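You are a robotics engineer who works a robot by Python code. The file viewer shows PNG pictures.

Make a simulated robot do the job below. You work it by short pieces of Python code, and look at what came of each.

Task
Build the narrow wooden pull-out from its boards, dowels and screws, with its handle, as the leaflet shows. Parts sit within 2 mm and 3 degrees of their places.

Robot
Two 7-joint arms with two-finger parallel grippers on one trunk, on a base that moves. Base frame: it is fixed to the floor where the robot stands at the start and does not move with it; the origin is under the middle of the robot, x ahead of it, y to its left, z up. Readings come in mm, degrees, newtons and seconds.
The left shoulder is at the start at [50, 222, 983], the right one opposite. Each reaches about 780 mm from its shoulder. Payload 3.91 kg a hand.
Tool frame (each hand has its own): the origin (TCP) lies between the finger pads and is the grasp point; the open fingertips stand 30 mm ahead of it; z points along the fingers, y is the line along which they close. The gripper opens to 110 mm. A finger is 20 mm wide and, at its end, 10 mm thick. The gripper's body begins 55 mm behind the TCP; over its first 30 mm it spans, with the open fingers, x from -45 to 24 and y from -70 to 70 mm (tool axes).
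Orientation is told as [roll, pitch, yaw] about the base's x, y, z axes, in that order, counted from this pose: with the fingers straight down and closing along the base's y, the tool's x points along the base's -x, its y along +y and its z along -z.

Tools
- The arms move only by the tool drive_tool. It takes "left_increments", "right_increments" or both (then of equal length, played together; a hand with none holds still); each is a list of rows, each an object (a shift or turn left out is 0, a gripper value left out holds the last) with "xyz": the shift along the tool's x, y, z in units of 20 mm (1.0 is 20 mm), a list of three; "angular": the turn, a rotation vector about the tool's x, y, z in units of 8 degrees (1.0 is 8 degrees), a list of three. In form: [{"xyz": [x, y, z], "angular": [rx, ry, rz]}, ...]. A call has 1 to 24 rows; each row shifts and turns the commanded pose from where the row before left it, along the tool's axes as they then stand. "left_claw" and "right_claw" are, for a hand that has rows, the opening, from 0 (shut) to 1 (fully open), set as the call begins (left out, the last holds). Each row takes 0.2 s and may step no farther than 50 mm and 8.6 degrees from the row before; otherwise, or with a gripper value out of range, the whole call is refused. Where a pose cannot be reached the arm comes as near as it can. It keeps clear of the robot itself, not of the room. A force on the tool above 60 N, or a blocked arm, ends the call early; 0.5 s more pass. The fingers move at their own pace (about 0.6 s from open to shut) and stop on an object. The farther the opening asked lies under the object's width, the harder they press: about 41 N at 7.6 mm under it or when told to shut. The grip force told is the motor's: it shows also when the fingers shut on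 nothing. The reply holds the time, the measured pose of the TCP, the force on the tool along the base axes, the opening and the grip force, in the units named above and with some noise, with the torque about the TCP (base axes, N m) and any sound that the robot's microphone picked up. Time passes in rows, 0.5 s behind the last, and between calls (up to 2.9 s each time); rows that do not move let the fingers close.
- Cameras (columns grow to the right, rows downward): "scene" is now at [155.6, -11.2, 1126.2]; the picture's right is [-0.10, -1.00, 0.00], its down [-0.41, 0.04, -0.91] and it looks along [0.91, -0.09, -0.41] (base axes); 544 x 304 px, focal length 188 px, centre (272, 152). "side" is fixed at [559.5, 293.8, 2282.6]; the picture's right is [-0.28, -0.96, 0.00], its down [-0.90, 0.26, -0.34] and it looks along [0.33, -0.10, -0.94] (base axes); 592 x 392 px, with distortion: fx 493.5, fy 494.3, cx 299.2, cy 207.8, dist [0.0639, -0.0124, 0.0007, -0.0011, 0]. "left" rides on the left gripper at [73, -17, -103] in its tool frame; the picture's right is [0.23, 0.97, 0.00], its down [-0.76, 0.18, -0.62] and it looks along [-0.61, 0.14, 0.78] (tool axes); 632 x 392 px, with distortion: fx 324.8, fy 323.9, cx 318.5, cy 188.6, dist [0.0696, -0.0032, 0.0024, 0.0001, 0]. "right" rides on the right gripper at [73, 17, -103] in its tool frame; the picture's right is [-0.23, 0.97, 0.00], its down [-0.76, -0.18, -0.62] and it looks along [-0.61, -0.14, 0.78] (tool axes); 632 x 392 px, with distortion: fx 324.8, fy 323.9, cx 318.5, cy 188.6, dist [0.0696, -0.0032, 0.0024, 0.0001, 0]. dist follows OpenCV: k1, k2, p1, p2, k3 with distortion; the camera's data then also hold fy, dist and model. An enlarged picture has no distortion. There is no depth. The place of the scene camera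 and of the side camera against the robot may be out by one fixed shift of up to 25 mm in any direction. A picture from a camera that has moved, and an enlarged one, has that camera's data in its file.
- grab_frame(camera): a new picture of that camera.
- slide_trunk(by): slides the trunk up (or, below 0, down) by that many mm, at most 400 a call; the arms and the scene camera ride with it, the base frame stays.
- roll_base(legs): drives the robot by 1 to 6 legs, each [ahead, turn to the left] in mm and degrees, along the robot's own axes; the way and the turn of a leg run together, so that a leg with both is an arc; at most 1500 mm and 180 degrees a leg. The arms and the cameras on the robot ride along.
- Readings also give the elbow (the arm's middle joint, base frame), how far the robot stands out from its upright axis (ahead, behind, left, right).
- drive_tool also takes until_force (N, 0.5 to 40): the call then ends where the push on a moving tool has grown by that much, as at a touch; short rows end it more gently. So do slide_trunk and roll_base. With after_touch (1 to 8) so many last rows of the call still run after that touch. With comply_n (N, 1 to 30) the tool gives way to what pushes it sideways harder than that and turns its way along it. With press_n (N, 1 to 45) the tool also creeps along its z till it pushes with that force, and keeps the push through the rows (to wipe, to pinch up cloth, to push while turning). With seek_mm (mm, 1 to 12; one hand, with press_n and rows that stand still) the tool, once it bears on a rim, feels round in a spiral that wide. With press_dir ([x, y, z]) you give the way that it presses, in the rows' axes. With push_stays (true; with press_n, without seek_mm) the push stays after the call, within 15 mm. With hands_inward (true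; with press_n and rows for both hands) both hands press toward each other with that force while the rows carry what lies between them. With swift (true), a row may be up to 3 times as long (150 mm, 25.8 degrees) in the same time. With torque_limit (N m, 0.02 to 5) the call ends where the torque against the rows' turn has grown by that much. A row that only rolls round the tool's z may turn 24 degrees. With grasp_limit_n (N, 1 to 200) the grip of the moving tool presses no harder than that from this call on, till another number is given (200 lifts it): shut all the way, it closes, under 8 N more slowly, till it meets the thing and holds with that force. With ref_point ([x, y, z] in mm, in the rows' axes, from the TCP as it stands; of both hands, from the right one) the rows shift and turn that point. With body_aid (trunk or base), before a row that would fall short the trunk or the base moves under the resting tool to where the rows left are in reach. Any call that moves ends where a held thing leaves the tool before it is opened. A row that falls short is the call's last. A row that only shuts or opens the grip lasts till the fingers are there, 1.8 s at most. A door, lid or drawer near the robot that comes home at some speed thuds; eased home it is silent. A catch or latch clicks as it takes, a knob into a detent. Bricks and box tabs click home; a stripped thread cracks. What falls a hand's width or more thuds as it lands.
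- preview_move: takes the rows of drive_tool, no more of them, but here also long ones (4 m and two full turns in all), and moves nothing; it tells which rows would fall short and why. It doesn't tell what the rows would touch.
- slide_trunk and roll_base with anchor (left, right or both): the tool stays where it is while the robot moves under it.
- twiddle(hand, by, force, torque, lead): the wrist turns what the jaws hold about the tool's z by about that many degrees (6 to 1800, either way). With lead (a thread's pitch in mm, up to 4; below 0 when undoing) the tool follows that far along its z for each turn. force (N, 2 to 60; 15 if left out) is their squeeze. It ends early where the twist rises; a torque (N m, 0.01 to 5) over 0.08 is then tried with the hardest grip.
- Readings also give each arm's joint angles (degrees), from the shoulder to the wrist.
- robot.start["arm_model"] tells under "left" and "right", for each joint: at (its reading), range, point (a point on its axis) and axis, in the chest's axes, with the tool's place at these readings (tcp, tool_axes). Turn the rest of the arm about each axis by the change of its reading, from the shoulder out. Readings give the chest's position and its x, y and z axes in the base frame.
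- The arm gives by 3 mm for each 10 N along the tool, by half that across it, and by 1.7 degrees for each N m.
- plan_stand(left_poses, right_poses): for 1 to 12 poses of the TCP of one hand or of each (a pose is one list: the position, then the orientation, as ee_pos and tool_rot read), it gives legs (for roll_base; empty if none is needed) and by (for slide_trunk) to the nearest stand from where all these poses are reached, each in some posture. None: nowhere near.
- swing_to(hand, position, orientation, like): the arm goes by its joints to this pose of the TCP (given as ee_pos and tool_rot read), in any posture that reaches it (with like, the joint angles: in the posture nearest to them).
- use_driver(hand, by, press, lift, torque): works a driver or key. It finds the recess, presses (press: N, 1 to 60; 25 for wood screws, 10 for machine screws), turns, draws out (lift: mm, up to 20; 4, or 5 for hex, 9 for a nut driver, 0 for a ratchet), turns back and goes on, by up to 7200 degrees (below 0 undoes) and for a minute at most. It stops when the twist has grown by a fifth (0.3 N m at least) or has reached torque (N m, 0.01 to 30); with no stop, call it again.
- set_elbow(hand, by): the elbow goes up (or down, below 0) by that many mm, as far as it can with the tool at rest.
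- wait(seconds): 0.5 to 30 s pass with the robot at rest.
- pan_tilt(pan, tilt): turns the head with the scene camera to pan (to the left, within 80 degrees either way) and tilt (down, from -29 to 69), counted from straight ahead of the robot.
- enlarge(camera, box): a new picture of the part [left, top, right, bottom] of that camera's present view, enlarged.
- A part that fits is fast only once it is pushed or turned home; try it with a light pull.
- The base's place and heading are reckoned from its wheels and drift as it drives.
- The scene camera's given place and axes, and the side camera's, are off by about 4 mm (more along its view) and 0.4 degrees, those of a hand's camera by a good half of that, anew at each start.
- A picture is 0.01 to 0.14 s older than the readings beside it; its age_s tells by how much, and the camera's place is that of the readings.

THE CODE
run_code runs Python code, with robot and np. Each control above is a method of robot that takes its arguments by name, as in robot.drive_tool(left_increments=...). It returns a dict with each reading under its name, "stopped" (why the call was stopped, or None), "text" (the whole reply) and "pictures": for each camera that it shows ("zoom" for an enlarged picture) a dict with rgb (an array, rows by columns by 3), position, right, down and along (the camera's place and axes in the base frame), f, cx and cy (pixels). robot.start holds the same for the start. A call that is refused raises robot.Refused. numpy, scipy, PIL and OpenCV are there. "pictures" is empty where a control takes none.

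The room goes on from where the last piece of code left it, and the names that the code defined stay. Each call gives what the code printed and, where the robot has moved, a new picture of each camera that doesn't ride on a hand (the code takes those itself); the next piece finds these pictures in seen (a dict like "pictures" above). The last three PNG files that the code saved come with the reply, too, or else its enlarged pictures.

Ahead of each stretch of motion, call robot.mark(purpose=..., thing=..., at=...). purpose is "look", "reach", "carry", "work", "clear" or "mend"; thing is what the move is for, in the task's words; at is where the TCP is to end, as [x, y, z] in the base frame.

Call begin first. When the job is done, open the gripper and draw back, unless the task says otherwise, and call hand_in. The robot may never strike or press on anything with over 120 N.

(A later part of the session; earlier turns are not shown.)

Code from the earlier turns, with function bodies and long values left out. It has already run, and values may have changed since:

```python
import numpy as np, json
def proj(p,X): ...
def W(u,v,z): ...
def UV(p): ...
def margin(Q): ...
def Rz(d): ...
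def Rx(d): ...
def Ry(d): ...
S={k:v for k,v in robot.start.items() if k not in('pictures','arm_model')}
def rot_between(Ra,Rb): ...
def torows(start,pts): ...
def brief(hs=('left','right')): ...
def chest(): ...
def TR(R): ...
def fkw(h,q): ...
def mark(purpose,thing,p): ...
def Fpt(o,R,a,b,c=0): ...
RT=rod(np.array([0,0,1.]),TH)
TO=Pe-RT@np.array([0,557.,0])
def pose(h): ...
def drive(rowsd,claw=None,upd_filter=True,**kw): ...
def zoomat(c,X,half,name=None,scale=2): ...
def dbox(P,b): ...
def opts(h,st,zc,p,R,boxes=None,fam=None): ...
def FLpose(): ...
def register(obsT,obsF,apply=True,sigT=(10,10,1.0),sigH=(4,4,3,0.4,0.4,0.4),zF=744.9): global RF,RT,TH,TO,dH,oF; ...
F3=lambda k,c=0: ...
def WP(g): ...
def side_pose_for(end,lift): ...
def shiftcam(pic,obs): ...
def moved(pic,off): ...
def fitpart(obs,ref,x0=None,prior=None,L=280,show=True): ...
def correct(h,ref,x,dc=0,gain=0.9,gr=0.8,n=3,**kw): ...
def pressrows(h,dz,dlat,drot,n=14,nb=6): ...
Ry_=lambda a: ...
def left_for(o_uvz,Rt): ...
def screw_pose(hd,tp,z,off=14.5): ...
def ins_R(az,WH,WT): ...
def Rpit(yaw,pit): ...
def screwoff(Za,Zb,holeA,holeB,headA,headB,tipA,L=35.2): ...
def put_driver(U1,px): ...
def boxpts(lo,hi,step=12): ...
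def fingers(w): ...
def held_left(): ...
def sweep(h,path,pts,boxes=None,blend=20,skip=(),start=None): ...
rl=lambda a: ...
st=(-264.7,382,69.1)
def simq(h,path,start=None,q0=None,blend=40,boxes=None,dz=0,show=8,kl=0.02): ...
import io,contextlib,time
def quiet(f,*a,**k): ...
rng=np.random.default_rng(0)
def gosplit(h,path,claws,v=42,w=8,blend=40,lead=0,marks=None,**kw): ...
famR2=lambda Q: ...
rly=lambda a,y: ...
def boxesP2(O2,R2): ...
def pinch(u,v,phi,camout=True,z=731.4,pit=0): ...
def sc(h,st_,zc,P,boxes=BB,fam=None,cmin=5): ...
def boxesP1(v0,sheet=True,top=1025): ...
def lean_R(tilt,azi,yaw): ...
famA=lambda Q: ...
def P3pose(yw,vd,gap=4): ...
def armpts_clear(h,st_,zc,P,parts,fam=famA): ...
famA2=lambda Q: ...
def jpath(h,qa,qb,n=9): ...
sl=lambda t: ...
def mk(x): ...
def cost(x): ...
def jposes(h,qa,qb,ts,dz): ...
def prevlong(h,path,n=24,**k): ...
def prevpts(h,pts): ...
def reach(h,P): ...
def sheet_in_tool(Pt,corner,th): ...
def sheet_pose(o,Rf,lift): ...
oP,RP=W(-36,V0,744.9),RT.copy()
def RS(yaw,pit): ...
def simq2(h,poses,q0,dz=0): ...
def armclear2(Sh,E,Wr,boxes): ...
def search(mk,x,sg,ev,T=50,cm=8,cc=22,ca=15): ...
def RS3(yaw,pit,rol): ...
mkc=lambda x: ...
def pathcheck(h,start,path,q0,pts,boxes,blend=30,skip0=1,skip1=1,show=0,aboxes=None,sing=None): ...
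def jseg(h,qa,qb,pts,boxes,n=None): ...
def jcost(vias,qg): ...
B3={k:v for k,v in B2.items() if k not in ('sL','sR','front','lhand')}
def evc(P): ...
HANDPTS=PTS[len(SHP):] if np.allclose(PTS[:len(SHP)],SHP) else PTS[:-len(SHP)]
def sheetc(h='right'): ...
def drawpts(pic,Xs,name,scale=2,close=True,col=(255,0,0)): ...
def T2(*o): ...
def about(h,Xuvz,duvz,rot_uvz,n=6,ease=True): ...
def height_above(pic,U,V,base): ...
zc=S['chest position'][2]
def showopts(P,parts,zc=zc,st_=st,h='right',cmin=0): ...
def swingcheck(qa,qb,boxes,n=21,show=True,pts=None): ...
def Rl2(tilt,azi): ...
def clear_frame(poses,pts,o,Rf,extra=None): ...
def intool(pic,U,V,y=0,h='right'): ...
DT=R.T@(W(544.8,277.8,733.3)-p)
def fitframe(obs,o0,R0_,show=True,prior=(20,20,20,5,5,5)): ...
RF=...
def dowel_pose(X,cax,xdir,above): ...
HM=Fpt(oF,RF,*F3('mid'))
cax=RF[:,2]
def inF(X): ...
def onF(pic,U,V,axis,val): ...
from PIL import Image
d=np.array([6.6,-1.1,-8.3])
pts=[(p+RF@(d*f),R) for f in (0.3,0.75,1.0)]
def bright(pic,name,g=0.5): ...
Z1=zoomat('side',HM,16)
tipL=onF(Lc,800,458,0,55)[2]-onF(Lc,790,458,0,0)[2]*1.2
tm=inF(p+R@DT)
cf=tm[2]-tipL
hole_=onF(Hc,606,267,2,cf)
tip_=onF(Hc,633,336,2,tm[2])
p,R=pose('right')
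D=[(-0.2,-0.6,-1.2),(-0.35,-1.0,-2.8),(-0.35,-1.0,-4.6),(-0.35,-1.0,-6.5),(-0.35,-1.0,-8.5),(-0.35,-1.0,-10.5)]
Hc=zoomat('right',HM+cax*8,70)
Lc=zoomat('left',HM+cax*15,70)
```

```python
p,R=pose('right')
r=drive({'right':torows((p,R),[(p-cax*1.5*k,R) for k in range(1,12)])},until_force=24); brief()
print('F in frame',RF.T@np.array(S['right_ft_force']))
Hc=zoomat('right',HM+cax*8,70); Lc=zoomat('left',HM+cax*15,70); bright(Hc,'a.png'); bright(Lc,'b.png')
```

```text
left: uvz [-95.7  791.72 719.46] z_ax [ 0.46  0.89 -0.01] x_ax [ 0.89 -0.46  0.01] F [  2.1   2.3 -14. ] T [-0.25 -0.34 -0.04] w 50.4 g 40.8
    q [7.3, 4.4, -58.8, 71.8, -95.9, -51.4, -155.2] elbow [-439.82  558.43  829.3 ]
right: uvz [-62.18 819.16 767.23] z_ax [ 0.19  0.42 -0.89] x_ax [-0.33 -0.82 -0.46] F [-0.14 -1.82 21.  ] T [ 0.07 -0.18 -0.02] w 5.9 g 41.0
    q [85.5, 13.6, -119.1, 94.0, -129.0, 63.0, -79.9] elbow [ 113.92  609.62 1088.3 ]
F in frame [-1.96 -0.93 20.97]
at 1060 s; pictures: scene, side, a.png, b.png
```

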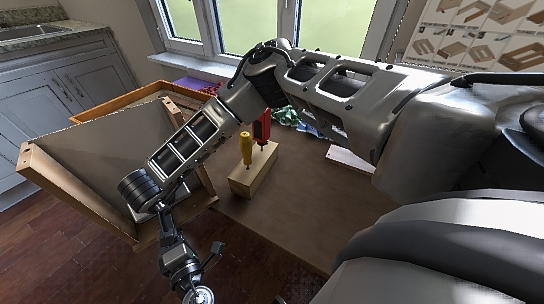

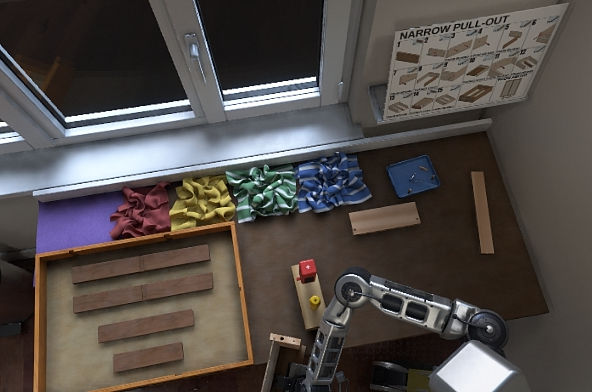

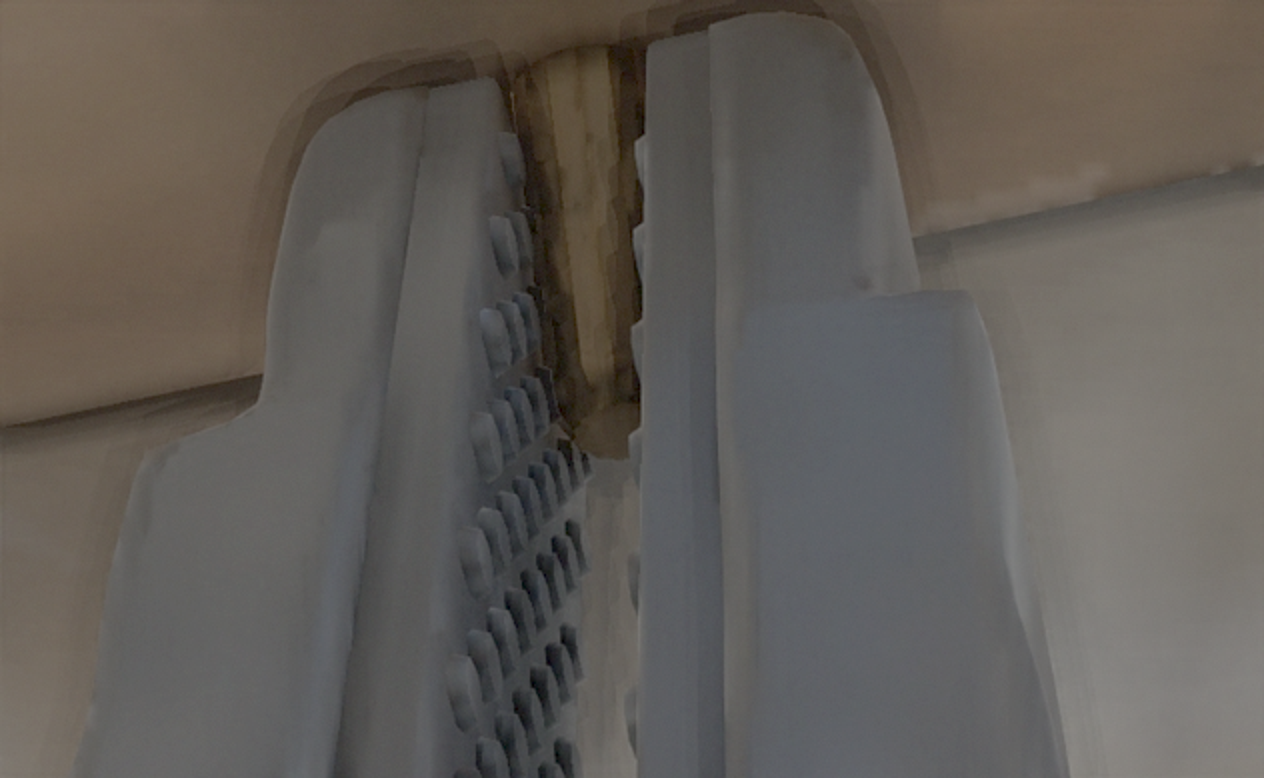

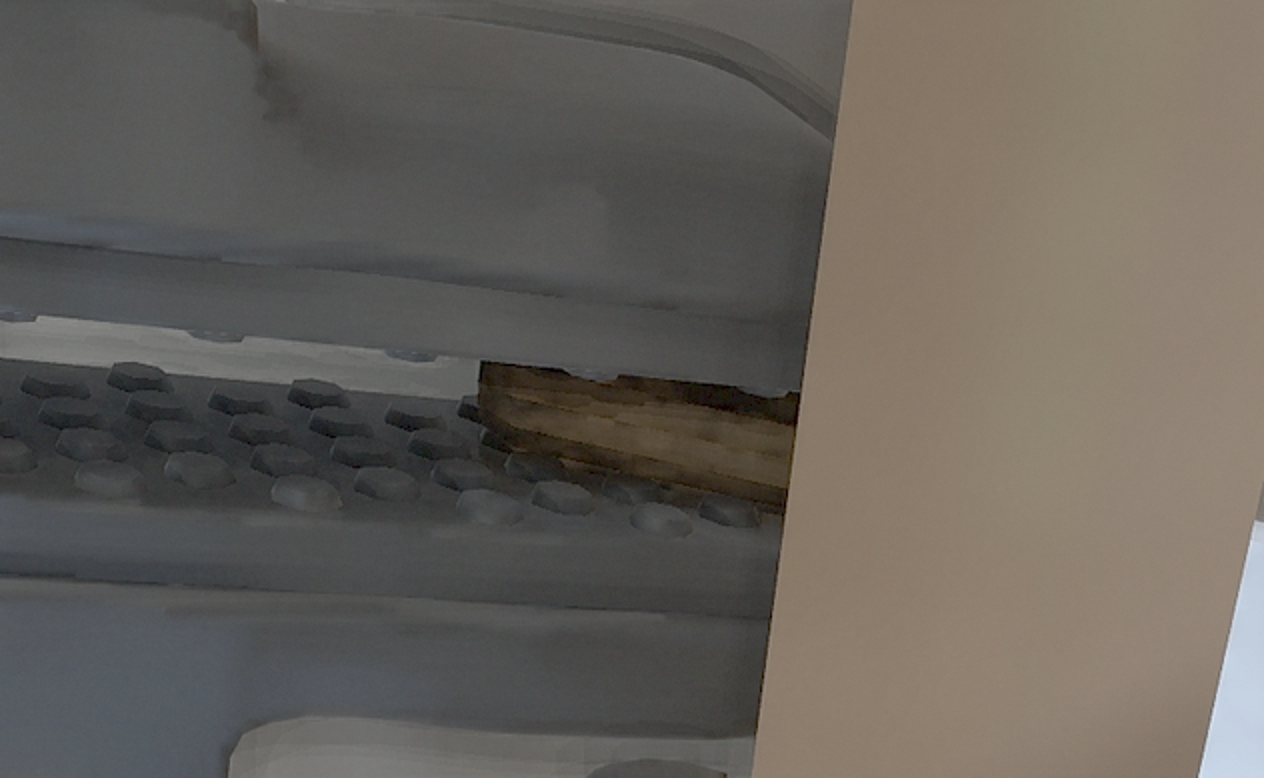

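```python
p,R=pose('right')
r=drive({'right':torows((p,R),[(p-cax*0.9*k,R) for k in range(1,3)])}); print('F',RF.T@np.array(S['right_ft_force']))
Lc=zoomat('left',HM+cax*15,70); bright(Lc,'a.png')
p,R=pose('right')
r=drive({'right':torows((p,R),[(p+cax*2.2*k,R) for k in range(1,6)])}); print('F',RF.T@np.array(S['right_ft_force'])); brief()
Lc2=zoomat('left',HM+cax*15,70); bright(Lc2,'b.png')
print(onF(Lc,479,385,0,52))
```

```text
F [-1.41 -3.15 23.13]
F [1.9  0.18 1.82]
left: uvz [-95.7  791.72 719.46] z_ax [ 0.46  0.89 -0.01] x_ax [ 0.89 -0.46  0.01] F [-1.88 -2.58 -7.3 ] T [-0.23  0.04  0.13] w 50.4 g 40.6
    q [6.9, 4.3, -58.5, 72.5, -95.5, -51.3, -156.8] elbow [-444.85  555.16  825.1 ]
right: uvz [-62.81 819.34 775.18] z_ax [ 0.19  0.42 -0.89] x_ax [-0.33 -0.82 -0.46] F [0.54 1.86 1.8 ] T [ 0.24 -0.07 -0.03] w 5.9 g 40.9
    q [85.7, 13.8, -119.0, 94.3, -128.8, 62.9, -79.9] elbow [ 114.11  604.12 1088.  ]
[52.    1.   21.93]
at 1064 s; pictures: scene, side, a.png, b.png
```

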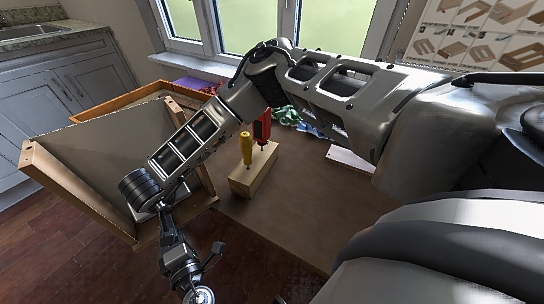

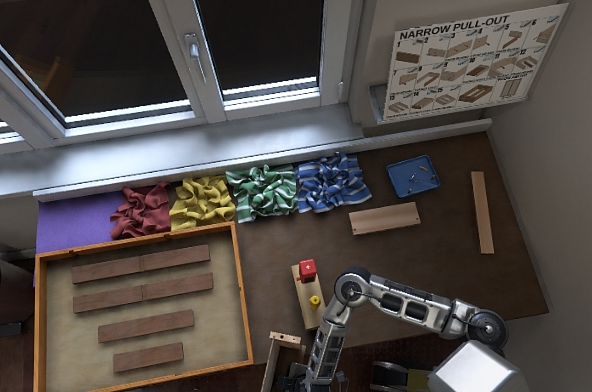

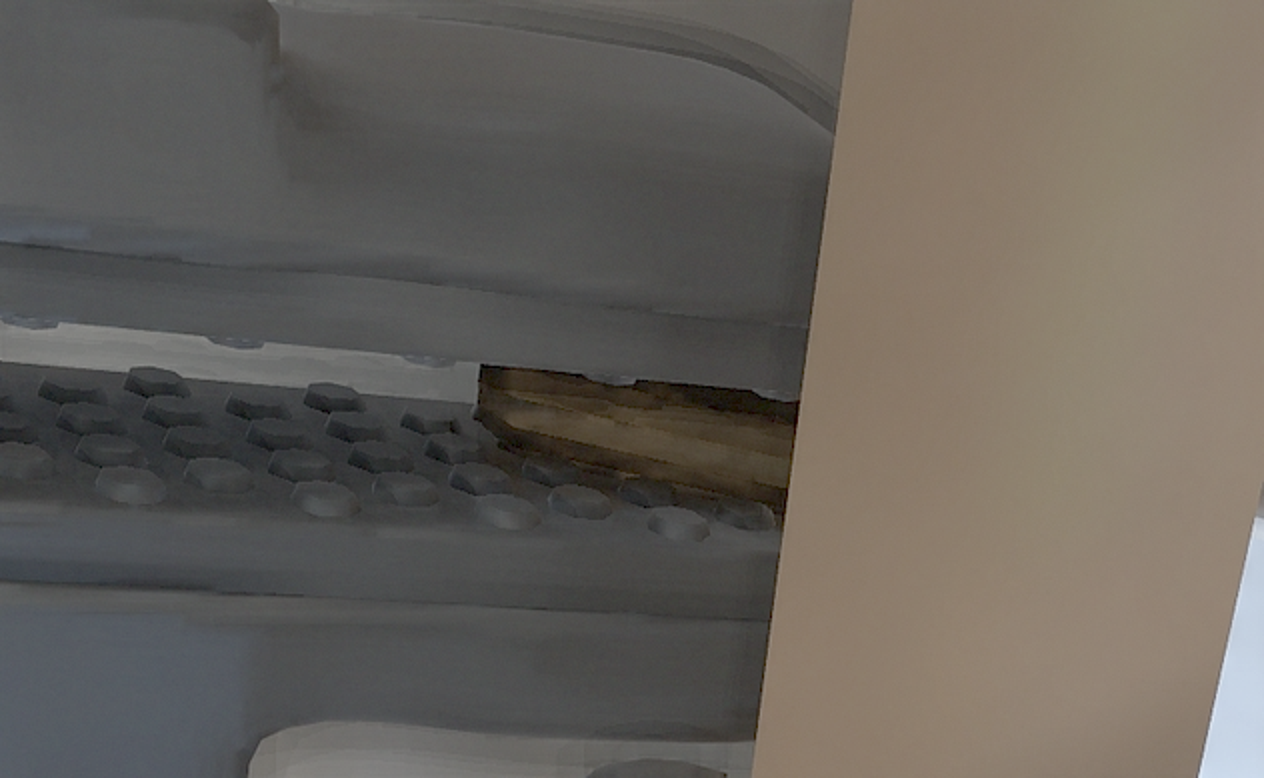

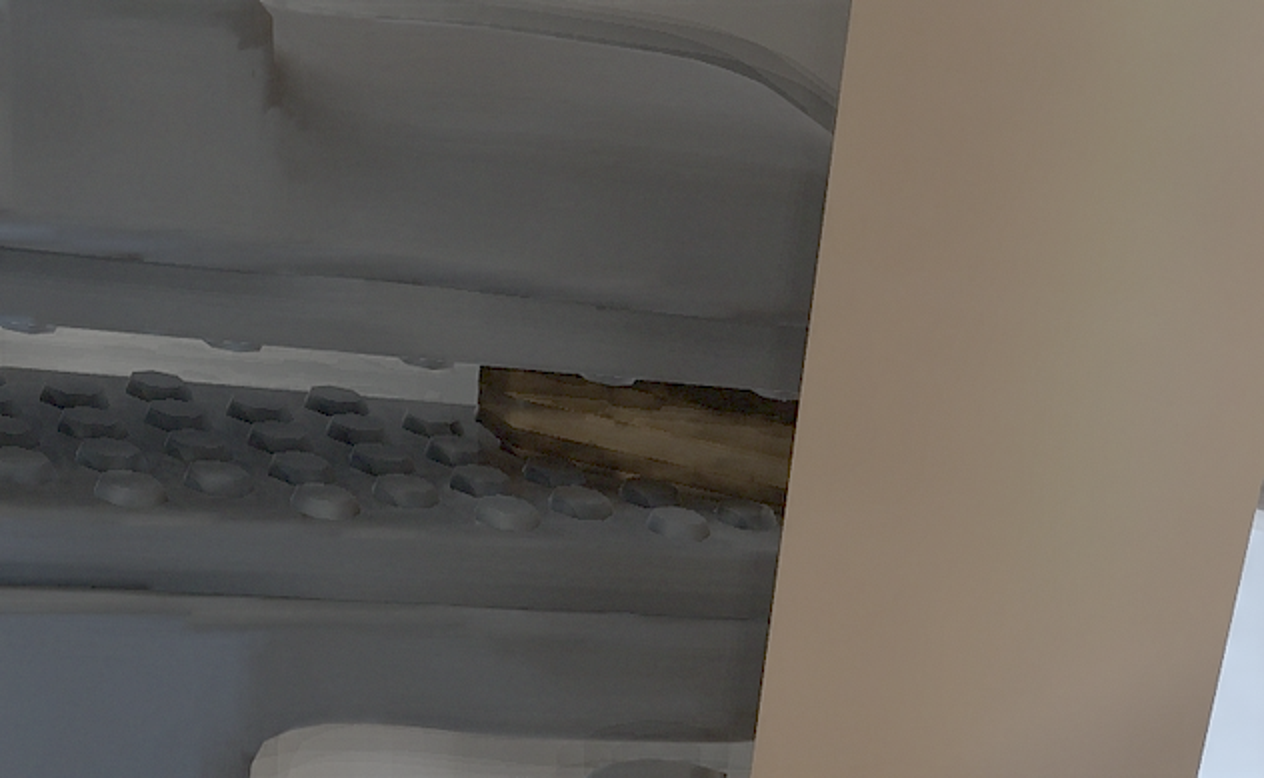

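```python
p,R=pose('right')
r=drive({'right':torows((p,R),[(p+cax*1.7*k,R) for k in range(1,3)])}); print('F',RF.T@np.array(S['right_ft_force'])); brief()
Lc2=zoomat('left',HM+cax*15,70); bright(Lc2,'b.png')
print(onF(Lc,479,385,0,52),onF(Lc,170,345,0,52))
Zd=zoomat('side',W(340,100,745),62,'a.png')
```

```text
F [ 4.71  0.33 -1.65]
left: uvz [-95.7  791.72 719.46] z_ax [ 0.46  0.89 -0.01] x_ax [ 0.89 -0.46  0.01] F [-0.48 -2.45 -5.3 ] T [-0.11  0.09 -0.04] w 50.4 g 41.0
    q [7.0, 4.5, -58.7, 72.5, -95.7, -51.3, -156.6] elbow [-444.85  555.16  825.1 ]
right: uvz [-62.86 819.39 778.57] z_ax [ 0.19  0.42 -0.89] x_ax [-0.33 -0.82 -0.46] F [ 1.51  4.45 -1.7 ] T [ 0.18 -0.   -0.01] w 5.9 g 40.6
    q [85.7, 13.8, -119.0, 94.2, -128.5, 62.9, -80.1] elbow [ 114.11  604.12 1088.  ]
[52.    1.   21.93] [52.    2.42 37.01]
at 1067 s; pictures: scene, side, b.png, a.png
```

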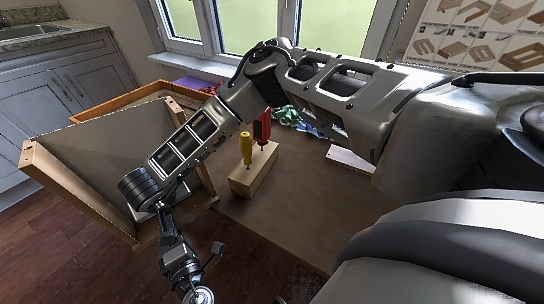

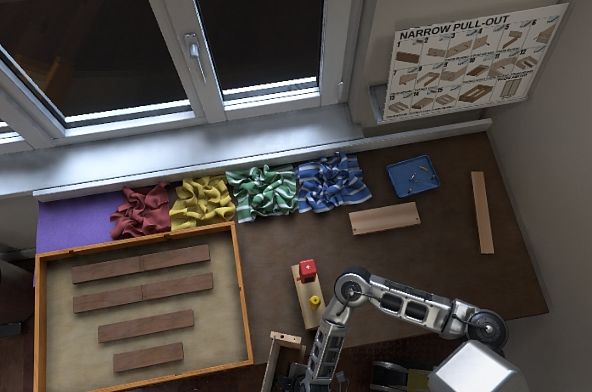

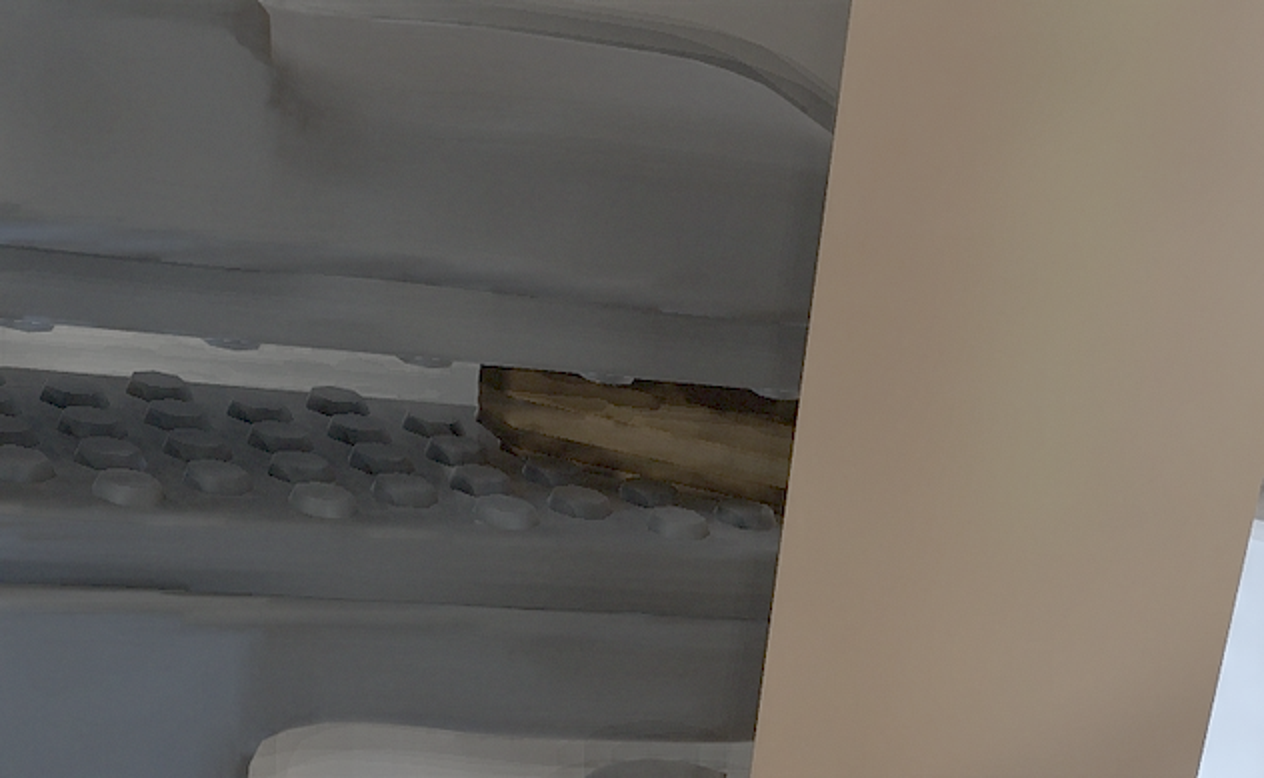

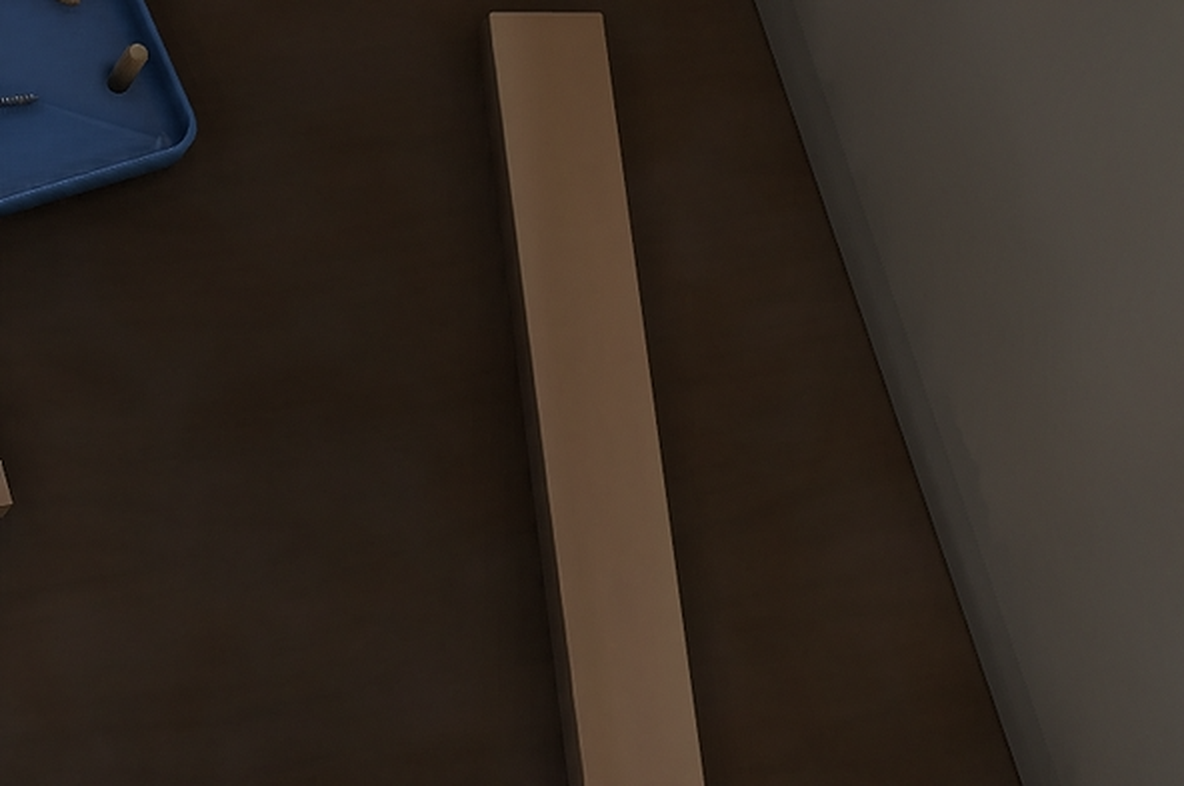

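```python
NE=np.array([-45.,288.]); thD=58.
def divpose(ne,thD,phi=78,inset=5):
    d=np.array([np.cos(np.radians(thD)),np.sin(np.radians(thD))]); t=ne+inset*d
    Pn=pinch(t[0],t[1],phi,z=737.4); return Pn,Pn[1].T@(np.r_[ne,737.4]-Pn[0]),Pn[1].T@Rz(thD)
Pn,DO,DR=divpose(NE,thD); print(Pn[0],DO,DR.round(2))
DVB=boxpts([0,-20,-7.5],[280,20,7.5]); print(DVB.shape)
def divpts(): return DO+DVB@DR.T
def RD3(yaw,pit,rol): return TR(Rz(yaw)@Ry(pit)@Rx(rol)@DR.T)
def div_pose(o,Rf,lift,db=0,da=0):
    Rs=Rf@np.c_[[0,0,-1.],[-1,0,0],[0,1,0]]; Rt=Rs@DR.T; return Fpt(o,Rf,da,54.35+db,280+lift)-Rt@DO,Rt
PnW=(W(*Pn[0]),TR(Pn[1])); qP=np.array([-41.5,46.6,-76,84,-124,-104,-131.])
Dend=div_pose(oP,RP,34,-6); print(UV(Dend[0]),(RT.T@Dend[1]).round(2))
B5={k:B3[k] for k in ('table','block','yellow','red','big','head','trunk')}; B5.update({k:v for k,v in boxesP1(740).items() if k in ('sL','sR','sh','lhand')})
B5['larm']=([-480,670,700],[-260,830,930]); B5['sh']=([52,640,745],[56,840,1031])
PD=np.r_[divpts()[::2],HANDPTS]
mkd=lambda x:[(PnW[0]+[0,0,50],PnW[1])]+[(W(*x[6*i:6*i+3]),RD3(*x[6*i+3:6*i+6])) for i in range(len(x)//6)]+[Dend]
X0=[-10,411,833,105,0,0, -72,557,860,135,3,0, -70,660,1020,160,40,25, -50,720,1100,150,80,55]
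evd=lambda path:pathcheck('right',PnW,path,qP,PD,B5,skip0=3,skip1=0)
m=pathcheck('right',PnW,mkd(X0),qP,PD,B5,skip0=3,skip1=0,show=12)
XD=search(mkd,X0,np.array([15,15,15,6,6,8]*4,float),evd,T=100,cm=12,cc=25,ca=25)
m=pathcheck('right',PnW,mkd(XD),qP,PD,B5,skip0=3,skip1=0,show=12)
```

```text
[-42.35 292.24 737.4 ] [ 1.71  0.   -4.7 ] [[-0.34  0.94  0.  ]
 [ 0.    0.    1.  ]
 [ 0.94  0.34  0.  ]]
(192, 3)
[  12.35  740.   1053.9 ] [[-0.94 -0.   -0.34]
 [ 0.    1.    0.  ]
 [ 0.34  0.   -0.94]]
   [-42. 292. 759.] [ -44.   51.  -77.   91. -125. -104. -135.] E [113. 147. 968.] 11
   [-31. 332. 803.] [ -41.   67.  -78.  107. -131.  -92. -136.] E [ 177.  179. 1012.] 23
   [-21. 370. 817.] [ -34.   78.  -77.  114. -136.  -80. -129.] E [ 212.  211. 1048.] 28
   [-18. 428. 836.] [ -23.   88.  -70.  121. -146.  -64. -111.] E [ 235.  243. 1090.] 18
   [-51. 506. 851.] [   6.   85.  -76.  126. -163.  -43.  -81.] E [ 238.  257. 1072.] 1
   [-72. 575. 888.] [  59.   78. -107.  128. -183.  -33.  -38.] E [ 251.  313. 1073.] -19
   [-71. 609. 940.] [ 106.   71. -136.  131. -189.  -32.   -5.] E [ 257.  359. 1135.] -25
   [ -70.  653. 1009.] [ 139.   40. -157.  121. -163.  -48.    4.] E [ 193.  443. 1280.] -10
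   [ -64.  679. 1045.] [ 147.   34. -155.  117. -167.  -50.   32.] E [ 161.  438. 1321.] -8
   [ -57.  700. 1074.] [ 156.   21. -159.  112. -164.  -53.   51.] E [ 100.  439. 1367.] -12
   [ -50.  716. 1094.] [ 158.   17. -157.  105. -171.  -58.   72.] E [  77.  444. 1377.] -10
   [  12.  740. 1054.] [ 151.   10. -165.   96. -176.  -61.   76.] E [  60.  484. 1367.] -18
{'table': 13, 'block': 32, 'trunk': 18, 'sR': 0, 'sh': 15, 'lhand': 23, 'larm': 0} arm 17 margin -26 n 42
804 tries [-37.0, 410.0, 857.0, 99.0, -5.0, 0.0, -48.0, 557.0, 855.0, 129.0, -9.0, 13.0, -60.0, 645.0, 1031.0, 155.0, 27.0, 36.0, -16.0, 723.0, 1106.0, 140.0, 79.0, 51.0] (np.float64(12.372020767858244), -17, 0, 38, 41)
   [-42. 292. 759.] [ -44.   51.  -77.   91. -125. -104. -135.] E [113. 147. 968.] 11
   [-40. 335. 813.] [ -41.   66.  -78.  109. -133.  -92. -138.] E [ 173.  176. 1010.] 23
   [-38. 377. 837.] [ -35.   77.  -77.  118. -138.  -80. -133.] E [ 209.  208. 1043.] 26
   [-39. 445. 856.] [ -22.   84.  -70.  124. -146.  -64. -111.] E [ 230.  237. 1072.] 18
   [-46. 530. 856.] [  11.   76.  -79.  117. -161.  -56.  -74.] E [ 232.  271. 1030.] 3
   [-51. 575. 892.] [  47.   77. -102.  121. -164.  -49.  -51.] E [ 247.  309. 1055.] 0
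   [-55. 611. 963.] [ 101.   76. -134.  129. -173.  -40.  -10.] E [ 257.  334. 1121.] -9
   [ -59.  638. 1017.] [ 131.   60. -152.  126. -165.  -45.    9.] E [ 243.  383. 1207.] -5
   [ -47.  667. 1053.] [ 148.   48. -158.  122. -165.  -45.   33.] E [ 205.  393. 1283.] -11
   [ -32.  694. 1078.] [ 158.   32. -162.  116. -165.  -49.   52.] E [ 141.  407. 1349.] -15
   [ -21.  714. 1098.] [ 159.   24. -160.  107. -173.  -55.   72.] E [ 109.  420. 1367.] -13
   [  12.  740. 1054.] [ 151.   12. -164.   96. -178.  -61.   78.] E [  67.  483. 1364.] -17
{'table': 23, 'block': 32, 'trunk': 11, 'sR': 0, 'sh': 0, 'lhand': 37, 'larm': 0} arm 38 margin -17 n 41
at 1067 s; pictures: none, as the robot has not moved
```

```python
def listopts(P,step=4,boxes=None,fam=None):
    Q,E,c=opts('right',st,zc,UV(P[0]),RT.T@P[1],boxes or {k:b for k,b in B5.items() if k not in('head','trunk')},fam)
    for nm,ok in (('q6<0',Q[:,5]<0),('q6>0',Q[:,5]>0)):
        ok=ok&(margin(Q)>3)&(c>10); print(nm,ok.sum())
        I=np.where(ok)[0]; I=I[np.argsort(E[I,2])]
        for i in I[::max(1,len(I)//step)]: print('   ',Q[i].round(),E[i].round(),round(c[i]),round(margin(Q[i])))
listopts(Dend,6)
print('entry'); listopts((W(-55,700,1100),Dend[1]),6)
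print('seated'); listopts(div_pose(oP,RP,0),6)
```

```text
q6<0 25
    [  77.   34.  -50.   96.   99. -111.  132.] [ 196.  528. 1076.] 99 4
    [  90.   40.  -68.   96.  109. -100.  129.] [ 213.  509. 1126.] 130 15
    [105.  43. -89.  96. 119. -89. 124.] [ 215.  492. 1180.] 151 26
    [-63. 138.  74.  96. 127. -81. 119.] [ 207.  483. 1220.] 155 3
    [-56. 141.  64.  96. 133. -76. 115.] [ 197.  478. 1247.] 155 6
    [-49. 143.  55.  96. 140. -72. 111.] [ 184.  475. 1271.] 155 4
    [ 141.   29. -142.   96.  154.  -66.  100.] [ 148.  473. 1315.] 155 5
q6>0 25
    [ 77.  34. -50.  96. -81. 111. -48.] [ 196.  528. 1076.] 99 4
    [ 90.  40. -68.  96. -71. 100. -51.] [ 213.  509. 1126.] 130 15
    [105.  43. -89.  96. -61.  89. -56.] [ 215.  492. 1180.] 151 26
    [-63. 138.  74.  96. -53.  81. -61.] [ 207.  483. 1220.] 155 3
    [-56. 141.  64.  96. -47.  76. -65.] [ 197.  478. 1247.] 155 6
    [-49. 143.  55.  96. -40.  72. -69.] [ 184.  475. 1271.] 155 4
    [ 141.   29. -142.   96.  -26.   66.  -80.] [ 148.  473. 1315.] 155 5
entry
q6<0 26
    [  83.   29.  -48.  105.  106. -112.  150.] [ 179.  552. 1097.] 101 3
    [  95.   36.  -65.  105.  115. -100.  146.] [ 200.  526. 1148.] 143 15
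    [110.  39. -84. 105. 124. -89. 139.] [ 204.  500. 1204.] 175 26
    [-58. 141.  81. 105. 131. -81. 133.] [ 196.  482. 1245.] 193 6
    [ 130.   38. -109.  105.  137.  -76.  129.] [ 186.  471. 1272.] 201 27
    [ 137.   35. -118.  105.  143.  -72.  124.] [ 171.  461. 1297.] 203 21
    [ 149.   28. -134.  105.  157.  -66.  112.] [ 132.  446. 1342.] 203 7
q6>0 27
    [ 83.  29. -48. 105. -74. 112. -30.] [ 179.  552. 1097.] 101 3
    [ 95.  36. -65. 105. -65. 100. -34.] [ 200.  526. 1148.] 143 15
    [110.  39. -84. 105. -56.  89. -41.] [ 204.  500. 1204.] 175 26
    [-58. 141.  81. 105. -49.  81. -47.] [ 196.  482. 1245.] 193 6
    [ 130.   38. -109.  105.  -43.   76.  -51.] [ 186.  471. 1272.] 201 38
    [ 137.   35. -118.  105.  -37.   72.  -56.] [ 171.  461. 1297.] 203 29
    [ 149.   28. -134.  105.  -23.   66.  -68.] [ 132.  446. 1342.] 203 13
seated
q6<0 24
    [  72.   36.  -49.   97.   96. -109.  130.] [ 199.  518. 1055.] 84 6
    [ 85.  42. -68.  97. 105. -97. 127.] [ 217.  501. 1106.] 109 18
    [101.  44. -90.  97. 116. -86. 123.] [ 221.  489. 1162.] 122 29
    [ 117.   42. -112.   97.  127.  -75.  117.] [ 209.  481. 1218.] 122 35
    [-56. 141.  58.  97. 134. -71. 112.] [ 198.  479. 1245.] 122 6
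    [ 130.   36. -131.   97.  141.  -66.  108.] [ 183.  479. 1269.] 122 16
q6>0 24
    [ 72.  36. -49.  97. -84. 109. -50.] [ 199.  518. 1055.] 84 6
    [ 85.  42. -68.  97. -75.  97. -53.] [ 217.  501. 1106.] 109 18
    [101.  44. -90.  97. -64.  86. -57.] [ 221.  489. 1162.] 122 29
    [ 117.   42. -112.   97.  -53.   75.  -63.] [ 209.  481. 1218.] 122 35
    [-56. 141.  58.  97. -46.  71. -68.] [ 198.  479. 1245.] 122 6
    [ 130.   36. -131.   97.  -39.   66.  -72.] [ 183.  479. 1269.] 122 16
at 1067 s; pictures: none, as the robot has not moved
```

```python
def jway(h,Qw):
    out=[]
    for q in Qw:
        x,Rr,P=fkw(h,np.array(q,float)); out.append((x,Rr))
    return out
def jdense(Qw,n=3):
    out=[]
    for a,b in zip(Qw[:-1],Qw[1:]):
        for t in np.arange(1,n+1)/n: out.append(np.array(a)*(1-t)+np.array(b)*t)
    return out
def jeval(Qw,pts,boxes,n=7,skip0=2):
    Qd=jdense(Qw,n); Sh=UV(chest()[0]+chest()[1]@np.array([50,-222.2,0])); X=[];Es=[];Ws=[];T=[];Rs=[]
    for q in Qd:
        x,Rr,P=fkw('right',q); X.append((pts@Rr.T+x-TO)@RT); Es.append(UV(P[3])); Ws.append(UV(x-190*Rr[:,2])); T.append(UV(x)); Rs.append(Rr)
    X=np.array(X[skip0:]); cl={k:dbox(X,b).min() for k,b in boxes.items()}
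    ca=armclear2(Sh,np.array(Es),np.array(Ws),{k:b for k,b in boxes.items() if k not in ('head',)and k!='trunk'})
    L=sum(max(np.linalg.norm(T[i+1]-T[i])/22,np.linalg.norm(rot_between(Rs[i],Rs[i+1]))/5) for i in range(len(T)-1))
    return margin(np.array(Qd)).min(),cl,ca,L,np.array(T)
def jsearch(qa,qb,mid,pts,boxes,T=60,cc=25,cm=15,sg=4,skip0=2):
    mid=np.array(mid,float)
    def cost(mid):
        m,cl,ca,L,_=jeval([qa]+list(mid)+[qb],pts,boxes,skip0=skip0); c=np.array(list(cl.values()))
        return -min(m,cm)+0.6*np.maximum(0,cc-c).sum()+0.3*max(0,25-ca)+0.35*L
    best=cost(mid); t0=time.time(); k=0
    while time.time()-t0<T:
        y=mid+rng.normal(size=mid.shape)*sg*(rng.random(mid.shape)<0.2)*rng.choice([0.4,1,2.5]); c=cost(y); k+=1
        if c<best: mid,best=y,c
    m,cl,ca,L,Tt=jeval([qa]+list(mid)+[qb],pts,boxes,skip0=skip0); print(k,'tries',round(best,1),'margin',round(m),{k:round(v) for k,v in cl.items() if v<50},'arm',round(ca),'L',round(L)); print(mid.round().tolist())
    return mid
qL=np.array([-46,54,-77,98,-126,-104,-138.]); qEnd=np.array([105,43,-89,96,-61,89,-56.])
B5['sh']=([60,640,745],[64,840,1031])
MID=jsearch(qL,qEnd,[(-33,78,-73,120,-130,-76,-135),(5,72,-68,122,-130,-25,-100),(60,55,-78,122,-95,35,-75),(105,39,-84,105,-58,85,-43)],PD,B5,T=100,cm=11)
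for q in jdense([qL]+list(MID)+[qEnd],2):
    x,Rr,P=fkw('right',q); print(UV(x).round(),'tip',UV(x+Rr@(DO+DR[:,0]*280)).round(),'N',(RT.T@Rr[:,1]).round(2),q.round())
```

```text
6527 tries 21.6 margin 10 {'table': 30, 'block': 33, 'trunk': 25, 'sL': 28, 'sR': 0, 'sh': 25, 'lhand': 26} arm 9 L 35
[[-37.0, 85.0, -82.0, 126.0, -136.0, -85.0, -138.0], [6.0, 73.0, -69.0, 134.0, -124.0, -27.0, -87.0], [62.0, 65.0, -64.0, 134.0, -86.0, 41.0, -56.0], [106.0, 37.0, -81.0, 96.0, -65.0, 82.0, -49.0]]
[-26. 335. 829.] tip [ 61. 596. 831.] N [ 0.02 -0.02  1.  ] [ -41.   69.  -79.  112. -131.  -95. -138.]
[-26. 369. 882.] tip [ -3. 643. 886.] N [ 0.01 -0.02  1.  ] [ -37.   85.  -82.  126. -136.  -85. -138.]
[-55. 485. 854.] tip [-91. 757. 840.] N [0.25 0.08 0.97] [ -16.   79.  -75.  130. -130.  -56. -112.]
[-76. 592. 878.] tip [-166.  848.  832.] N [0.36 0.29 0.89] [   6.   73.  -69.  134. -124.  -27.  -87.]
[-67. 679. 918.] tip [-178.  899.  795.] N [0.29 0.58 0.76] [  34.   69.  -66.  134. -105.    7.  -72.]
[ -68.  693. 1000.] tip [-179.  851.  805.] N [0.14 0.81 0.57] [ 62.  65. -64. 134. -86.  41. -56.]
[ -54.  750. 1031.] tip [-132.  856.  790.] N [0.07 0.92 0.38] [ 84.  51. -73. 115. -75.  62. -53.]
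[ -50.  775. 1102.] tip [-68. 828. 833.] N [0.02 0.98 0.19] [106.  37. -81.  96. -65.  82. -49.]
[ -19.  760. 1077.] tip [-26. 786. 803.] N [0.  1.  0.1] [105.  40. -85.  96. -63.  85. -52.]
[  11.  741. 1054.] tip [ 11. 740. 779.] N [-0.01  1.   -0.  ] [105.  43. -89.  96. -61.  89. -56.]
at 1067 s; pictures: none, as the robot has not moved
```

```python
def jeval2(Qw,pts,boxes,n=7,skip0=2):
    Qd=jdense(Qw,n); Sh=UV(chest()[0]+chest()[1]@np.array([50,-222.2,0])); X=[];Es=[];Ws=[];T=[];Rs=[]
    for q in Qd:
        x,Rr,P=fkw('right',q); X.append((pts@Rr.T+x-TO)@RT); Es.append(UV(P[3])); Ws.append(UV(x-190*Rr[:,2])); T.append(UV(x)); Rs.append(Rr)
    X=np.array(X[skip0:]); D={k:dbox(X,b) for k,b in boxes.items()}
    ca=armclear2(Sh,np.array(Es),np.array(Ws),{k:b for k,b in boxes.items() if k not in ('head','trunk')})
    L=sum(max(np.linalg.norm(T[i+1]-T[i])/22,np.linalg.norm(rot_between(Rs[i],Rs[i+1]))/5) for i in range(len(T)-1))
    return margin(np.array(Qd)).min(),D,ca,L
def jsearch(qa,qb,mid,pts,boxes,T=60,cc=25,cm=15,sg=4,skip0=2,ccs={}):
    mid=np.array(mid,float)
    def cost(mid):
        m,D,ca,L=jeval2([qa]+list(mid)+[qb],pts,boxes,skip0=skip0); pen=0
        for k,d in D.items():
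            c_=ccs.get(k,cc); pen+=0.5*max(0,c_-d.min())+0.03*np.maximum(0,c_-d).sum()
        return -min(m,cm)+pen+0.3*max(0,25-ca)+0.35*L
    best=cost(mid); t0=time.time(); k=0
    while time.time()-t0<T:
        y=mid+rng.normal(size=mid.shape)*sg*(rng.random(mid.shape)<0.2)*rng.choice([0.4,1,2.5]); c=cost(y); k+=1
        if c<best: mid,best=y,c
    m,D,ca,L=jeval2([qa]+list(mid)+[qb],pts,boxes,skip0=skip0); print(k,'tries',round(best,1),'margin',round(m),{k:round(v.min()) for k,v in D.items() if v.min()<50},'arm',round(ca),'L',round(L)); print(mid.round().tolist())
    return mid
B5['sR']=([-24,630,745],[52,645,1025])
MID=jsearch(qL,qEnd,[[-33,82,-78,126,-136,-75,-138],[6,73,-69,134,-130,-15,-95],[62,62,-68,134,-92,41,-62],[106,37,-81,100,-62,82,-45]],PD,B5,T=120,cm=10,cc=30,ccs={'table':20,'trunk':20,'sh':15,'lhand':22})
def showj(Qw,n=2):
    for q in jdense(Qw,n):
        x,Rr,P=fkw('right',q); print(UV(x).round(),'tip',UV(x+Rr@(DO+DR[:,0]*280)).round(),'z',(RT.T@Rr[:,2]).round(2),'y',(RT.T@Rr[:,1]).round(2),'E',UV(P[3]).round(),q.round())
showj([qL]+list(MID)+[qEnd])
```

```text
11997 tries 19.5 margin -5 {'table': 47, 'block': 33, 'trunk': 20, 'sL': 31, 'sR': 30, 'sh': 29, 'lhand': 30} arm 55 L 42
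[[-42.0, 79.0, -85.0, 124.0, -146.0, -85.0, -146.0], [9.0, 92.0, -54.0, 149.0, -136.0, -42.0, -82.0], [73.0, 83.0, -63.0, 149.0, -91.0, 16.0, -69.0], [101.0, 43.0, -70.0, 108.0, -69.0, 73.0, -51.0]]
[-55. 315. 838.] tip [ 22. 579. 843.] z [-0.06  1.    0.03] y [ 0.02 -0.02  1.  ] E [ 174.  172. 1018.] [ -44.   66.  -81.  111. -136.  -95. -142.]
[-73. 328. 899.] tip [-67. 602. 917.] z [-0.32  0.95  0.06] y [ 0.   -0.07  1.  ] E [ 211.  203. 1061.] [ -42.   79.  -85.  124. -146.  -85. -146.]
[-56. 487. 933.] tip [-112.  747. 1003.] z [-0.52  0.8   0.29] y [ 0.2  -0.21  0.96] E [ 233.  243. 1075.] [ -17.   85.  -70.  136. -141.  -63. -114.]
[ -70.  568. 1048.] tip [-198.  799. 1126.] z [-0.73  0.61  0.32] y [ 0.26 -0.18  0.95] E [ 242.  259. 1112.] [   9.   92.  -54.  149. -136.  -42.  -82.]
[ -55.  641. 1078.] tip [-162.  894. 1091.] z [-0.68  0.73  0.1 ] y [0.16 0.02 0.99] E [ 247.  275. 1101.] [  41.   87.  -58.  149. -113.  -13.  -76.]
[ -64.  654. 1119.] tip [-169.  901. 1059.] z [-0.67  0.72 -0.15] y [0.07 0.26 0.96] E [ 253.  301. 1110.] [ 73.  83. -63. 149. -91.  16. -69.]
[ -52.  727. 1119.] tip [-142.  934.  962.] z [-0.63  0.63 -0.46] y [0.05 0.62 0.78] E [ 253.  405. 1117.] [ 87.  63. -66. 128. -80.  44. -60.]
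[ -73.  751. 1143.] tip [-133.  874.  904.] z [-0.54  0.37 -0.76] y [-0.05  0.88  0.46] E [ 216.  497. 1167.] [101.  43. -70. 108. -69.  73. -51.]
[ -33.  752. 1093.] tip [-60. 815. 827.] z [-0.43  0.19 -0.88] y [-0.05  0.97  0.24] E [ 215.  496. 1173.] [103.  43. -79. 102. -65.  81. -54.]
[  11.  741. 1054.] tip [ 11. 740. 779.] z [-0.34 -0.01 -0.94] y [-0.01  1.   -0.  ] E [ 215.  495. 1178.] [105.  43. -89.  96. -61.  89. -56.]
at 1067 s; pictures: none, as the robot has not moved
```

```python
def jsearch(qa,qb,mid,pts,boxes,T=60,cc=25,cm=15,sg=4,skip0=2,ccs={},wl=0.35):
    mid=np.array(mid,float)
    def cost(mid):
        m,D,ca,L=jeval2([qa]+list(mid)+[qb],pts,boxes,skip0=skip0,n=6); pen=0
        for k,d in D.items():
            c_=ccs.get(k,cc); pen+=0.5*max(0,c_-d.min())+0.01*np.maximum(0,c_-d).sum()
        return 3*max(0,cm-m)+pen+0.3*max(0,25-ca)+wl*L
    best=cost(mid); t0=time.time(); k=0
    while time.time()-t0<T:
        y=mid+rng.normal(size=mid.shape)*sg*(rng.random(mid.shape)<0.2)*rng.choice([0.4,1,2.5]); c=cost(y); k+=1
        if c<best: mid,best=y,c
    m,D,ca,L=jeval2([qa]+list(mid)+[qb],pts,boxes,skip0=skip0,n=10); print(k,'tries',round(best,1),'margin',round(m),{k:round(v.min()) for k,v in D.items() if v.min()<50},'arm',round(ca),'L',round(L)); print(mid.round().tolist())
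    return mid
V0=772; oP=W(-37,V0,744.9)
B5.update({k:v for k,v in boxesP1(V0).items() if k in ('sL','sR','lhand')}); B5['sh']=([45,V0-100,745],[49,V0+100,1031]); B5['larm']=([-480,680,700],[-260,860,930])
Dend=div_pose(oP,RP,34,-6); listopts(Dend,6,fam=lambda Q:(Q[:,5]>0)&(Q[:,1]<90))
qEnd=opts('right',st,zc,UV(Dend[0]),RT.T@Dend[1],{k:B5[k] for k in ('table',)},lambda Q:(Q[:,5]>0)&(Q[:,1]<90))[0]; qEnd=qEnd[np.argmin(np.abs(qEnd[:,0]-103))]; print(qEnd)
kw=dict(cm=8,cc=30,ccs={'table':20,'trunk':18,'sh':10,'lhand':22})
MID=jsearch(qL,qEnd,[[-37,85,-82,126,-136,-85,-138],[6,73,-69,134,-135,-15,-95],[62,65,-68,134,-95,45,-66],[106,39,-81,100,-62,84,-45]],PD,B5,T=150,**kw)
showj([qL]+list(MID)+[qEnd])
```

```text
q6<0 0
q6>0 21
    [ 80.  30. -52.  87. -84. 111. -52.] [ 181.  548. 1083.] 103 4
    [ 88.  34. -65.  87. -76. 103. -54.] [ 194.  535. 1117.] 124 12
    [ 97.  37. -79.  87. -68.  95. -56.] [ 200.  523. 1154.] 141 20
    [108.  37. -94.  87. -59.  87. -60.] [ 199.  514. 1192.] 155 28
    [ 117.   35. -109.   87.  -50.   80.  -65.] [ 189.  506. 1229.] 155 35
    [ 126.   32. -123.   87.  -40.   74.  -71.] [ 172.  501. 1264.] 155 24
    [ 133.   27. -135.   87.  -29.   70.  -78.] [ 148.  500. 1295.] 155 12
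[104.13  37.19 -89.18  86.88 -61.89  89.64 -58.73]
19055 tries 31.4 margin 8 {'table': 31, 'block': 44, 'trunk': 11, 'sR': 0, 'sh': 16, 'lhand': 20, 'larm': 37} arm 48 L 35
[[-31.0, 85.0, -88.0, 129.0, -141.0, -78.0, -135.0], [-10.0, 81.0, -86.0, 136.0, -132.0, -64.0, -112.0], [77.0, 67.0, -67.0, 136.0, -72.0, 46.0, -49.0], [101.0, 44.0, -77.0, 101.0, -62.0, 80.0, -49.0]]
[-45. 340. 833.] tip [ 23. 606. 832.] z [-0.1   0.99  0.03] y [ 0.09 -0.02  1.  ] E [ 186.  186. 1020.] [ -39.   69.  -82.  114. -133.  -91. -136.]
[-59. 369. 893.] tip [-70. 643. 892.] z [-0.38  0.93  0.03] y [0.1  0.   0.99] E [ 226.  226. 1077.] [ -31.   85.  -88.  129. -141.  -78. -135.]
[-62. 423. 891.] tip [-79. 697. 894.] z [-0.39  0.92  0.1 ] y [0.25 0.   0.97] E [ 226.  231. 1065.] [ -21.   83.  -87.  133. -136.  -71. -123.]
[-65. 474. 902.] tip [-94. 748. 909.] z [-0.41  0.9   0.16] y [0.39 0.02 0.92] E [ 228.  240. 1054.] [ -10.   81.  -86.  136. -132.  -64. -112.]
[-64. 650. 910.] tip [-171.  884.  812.] z [-0.65  0.74 -0.16] y [0.38 0.5  0.78] E [ 243.  308. 1037.] [  33.   74.  -77.  136. -102.   -9.  -80.]
[ -76.  668. 1046.] tip [-198.  799.  838.] z [-0.72  0.43 -0.55] y [0.18 0.88 0.45] E [ 255.  381. 1095.] [ 77.  67. -67. 136. -72.  46. -49.]
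[ -50.  719. 1064.] tip [-139.  815.  822.] z [-0.63  0.33 -0.71] y [0.11 0.94 0.33] E [ 244.  441. 1121.] [ 89.  56. -72. 119. -67.  63. -49.]
[ -34.  751. 1103.] tip [-83. 806. 838.] z [-0.51  0.19 -0.84] y [0.06 0.98 0.19] E [ 219.  491. 1167.] [101.  44. -77. 101. -62.  80. -49.]
[ -13.  766. 1077.] tip [-39. 793. 804.] z [-0.43  0.1  -0.9 ] y [0.02 0.99 0.1 ] E [ 209.  506. 1173.] [103.  41. -83.  94. -62.  85. -54.]
[   9.  776. 1054.] tip [  9. 776. 779.] z [-0.34 -0.   -0.94] y [-0.  1. -0.] E [ 198.  521. 1179.] [104.  37. -89.  87. -62.  90. -59.]
at 1067 s; pictures: none, as the robot has not moved
```

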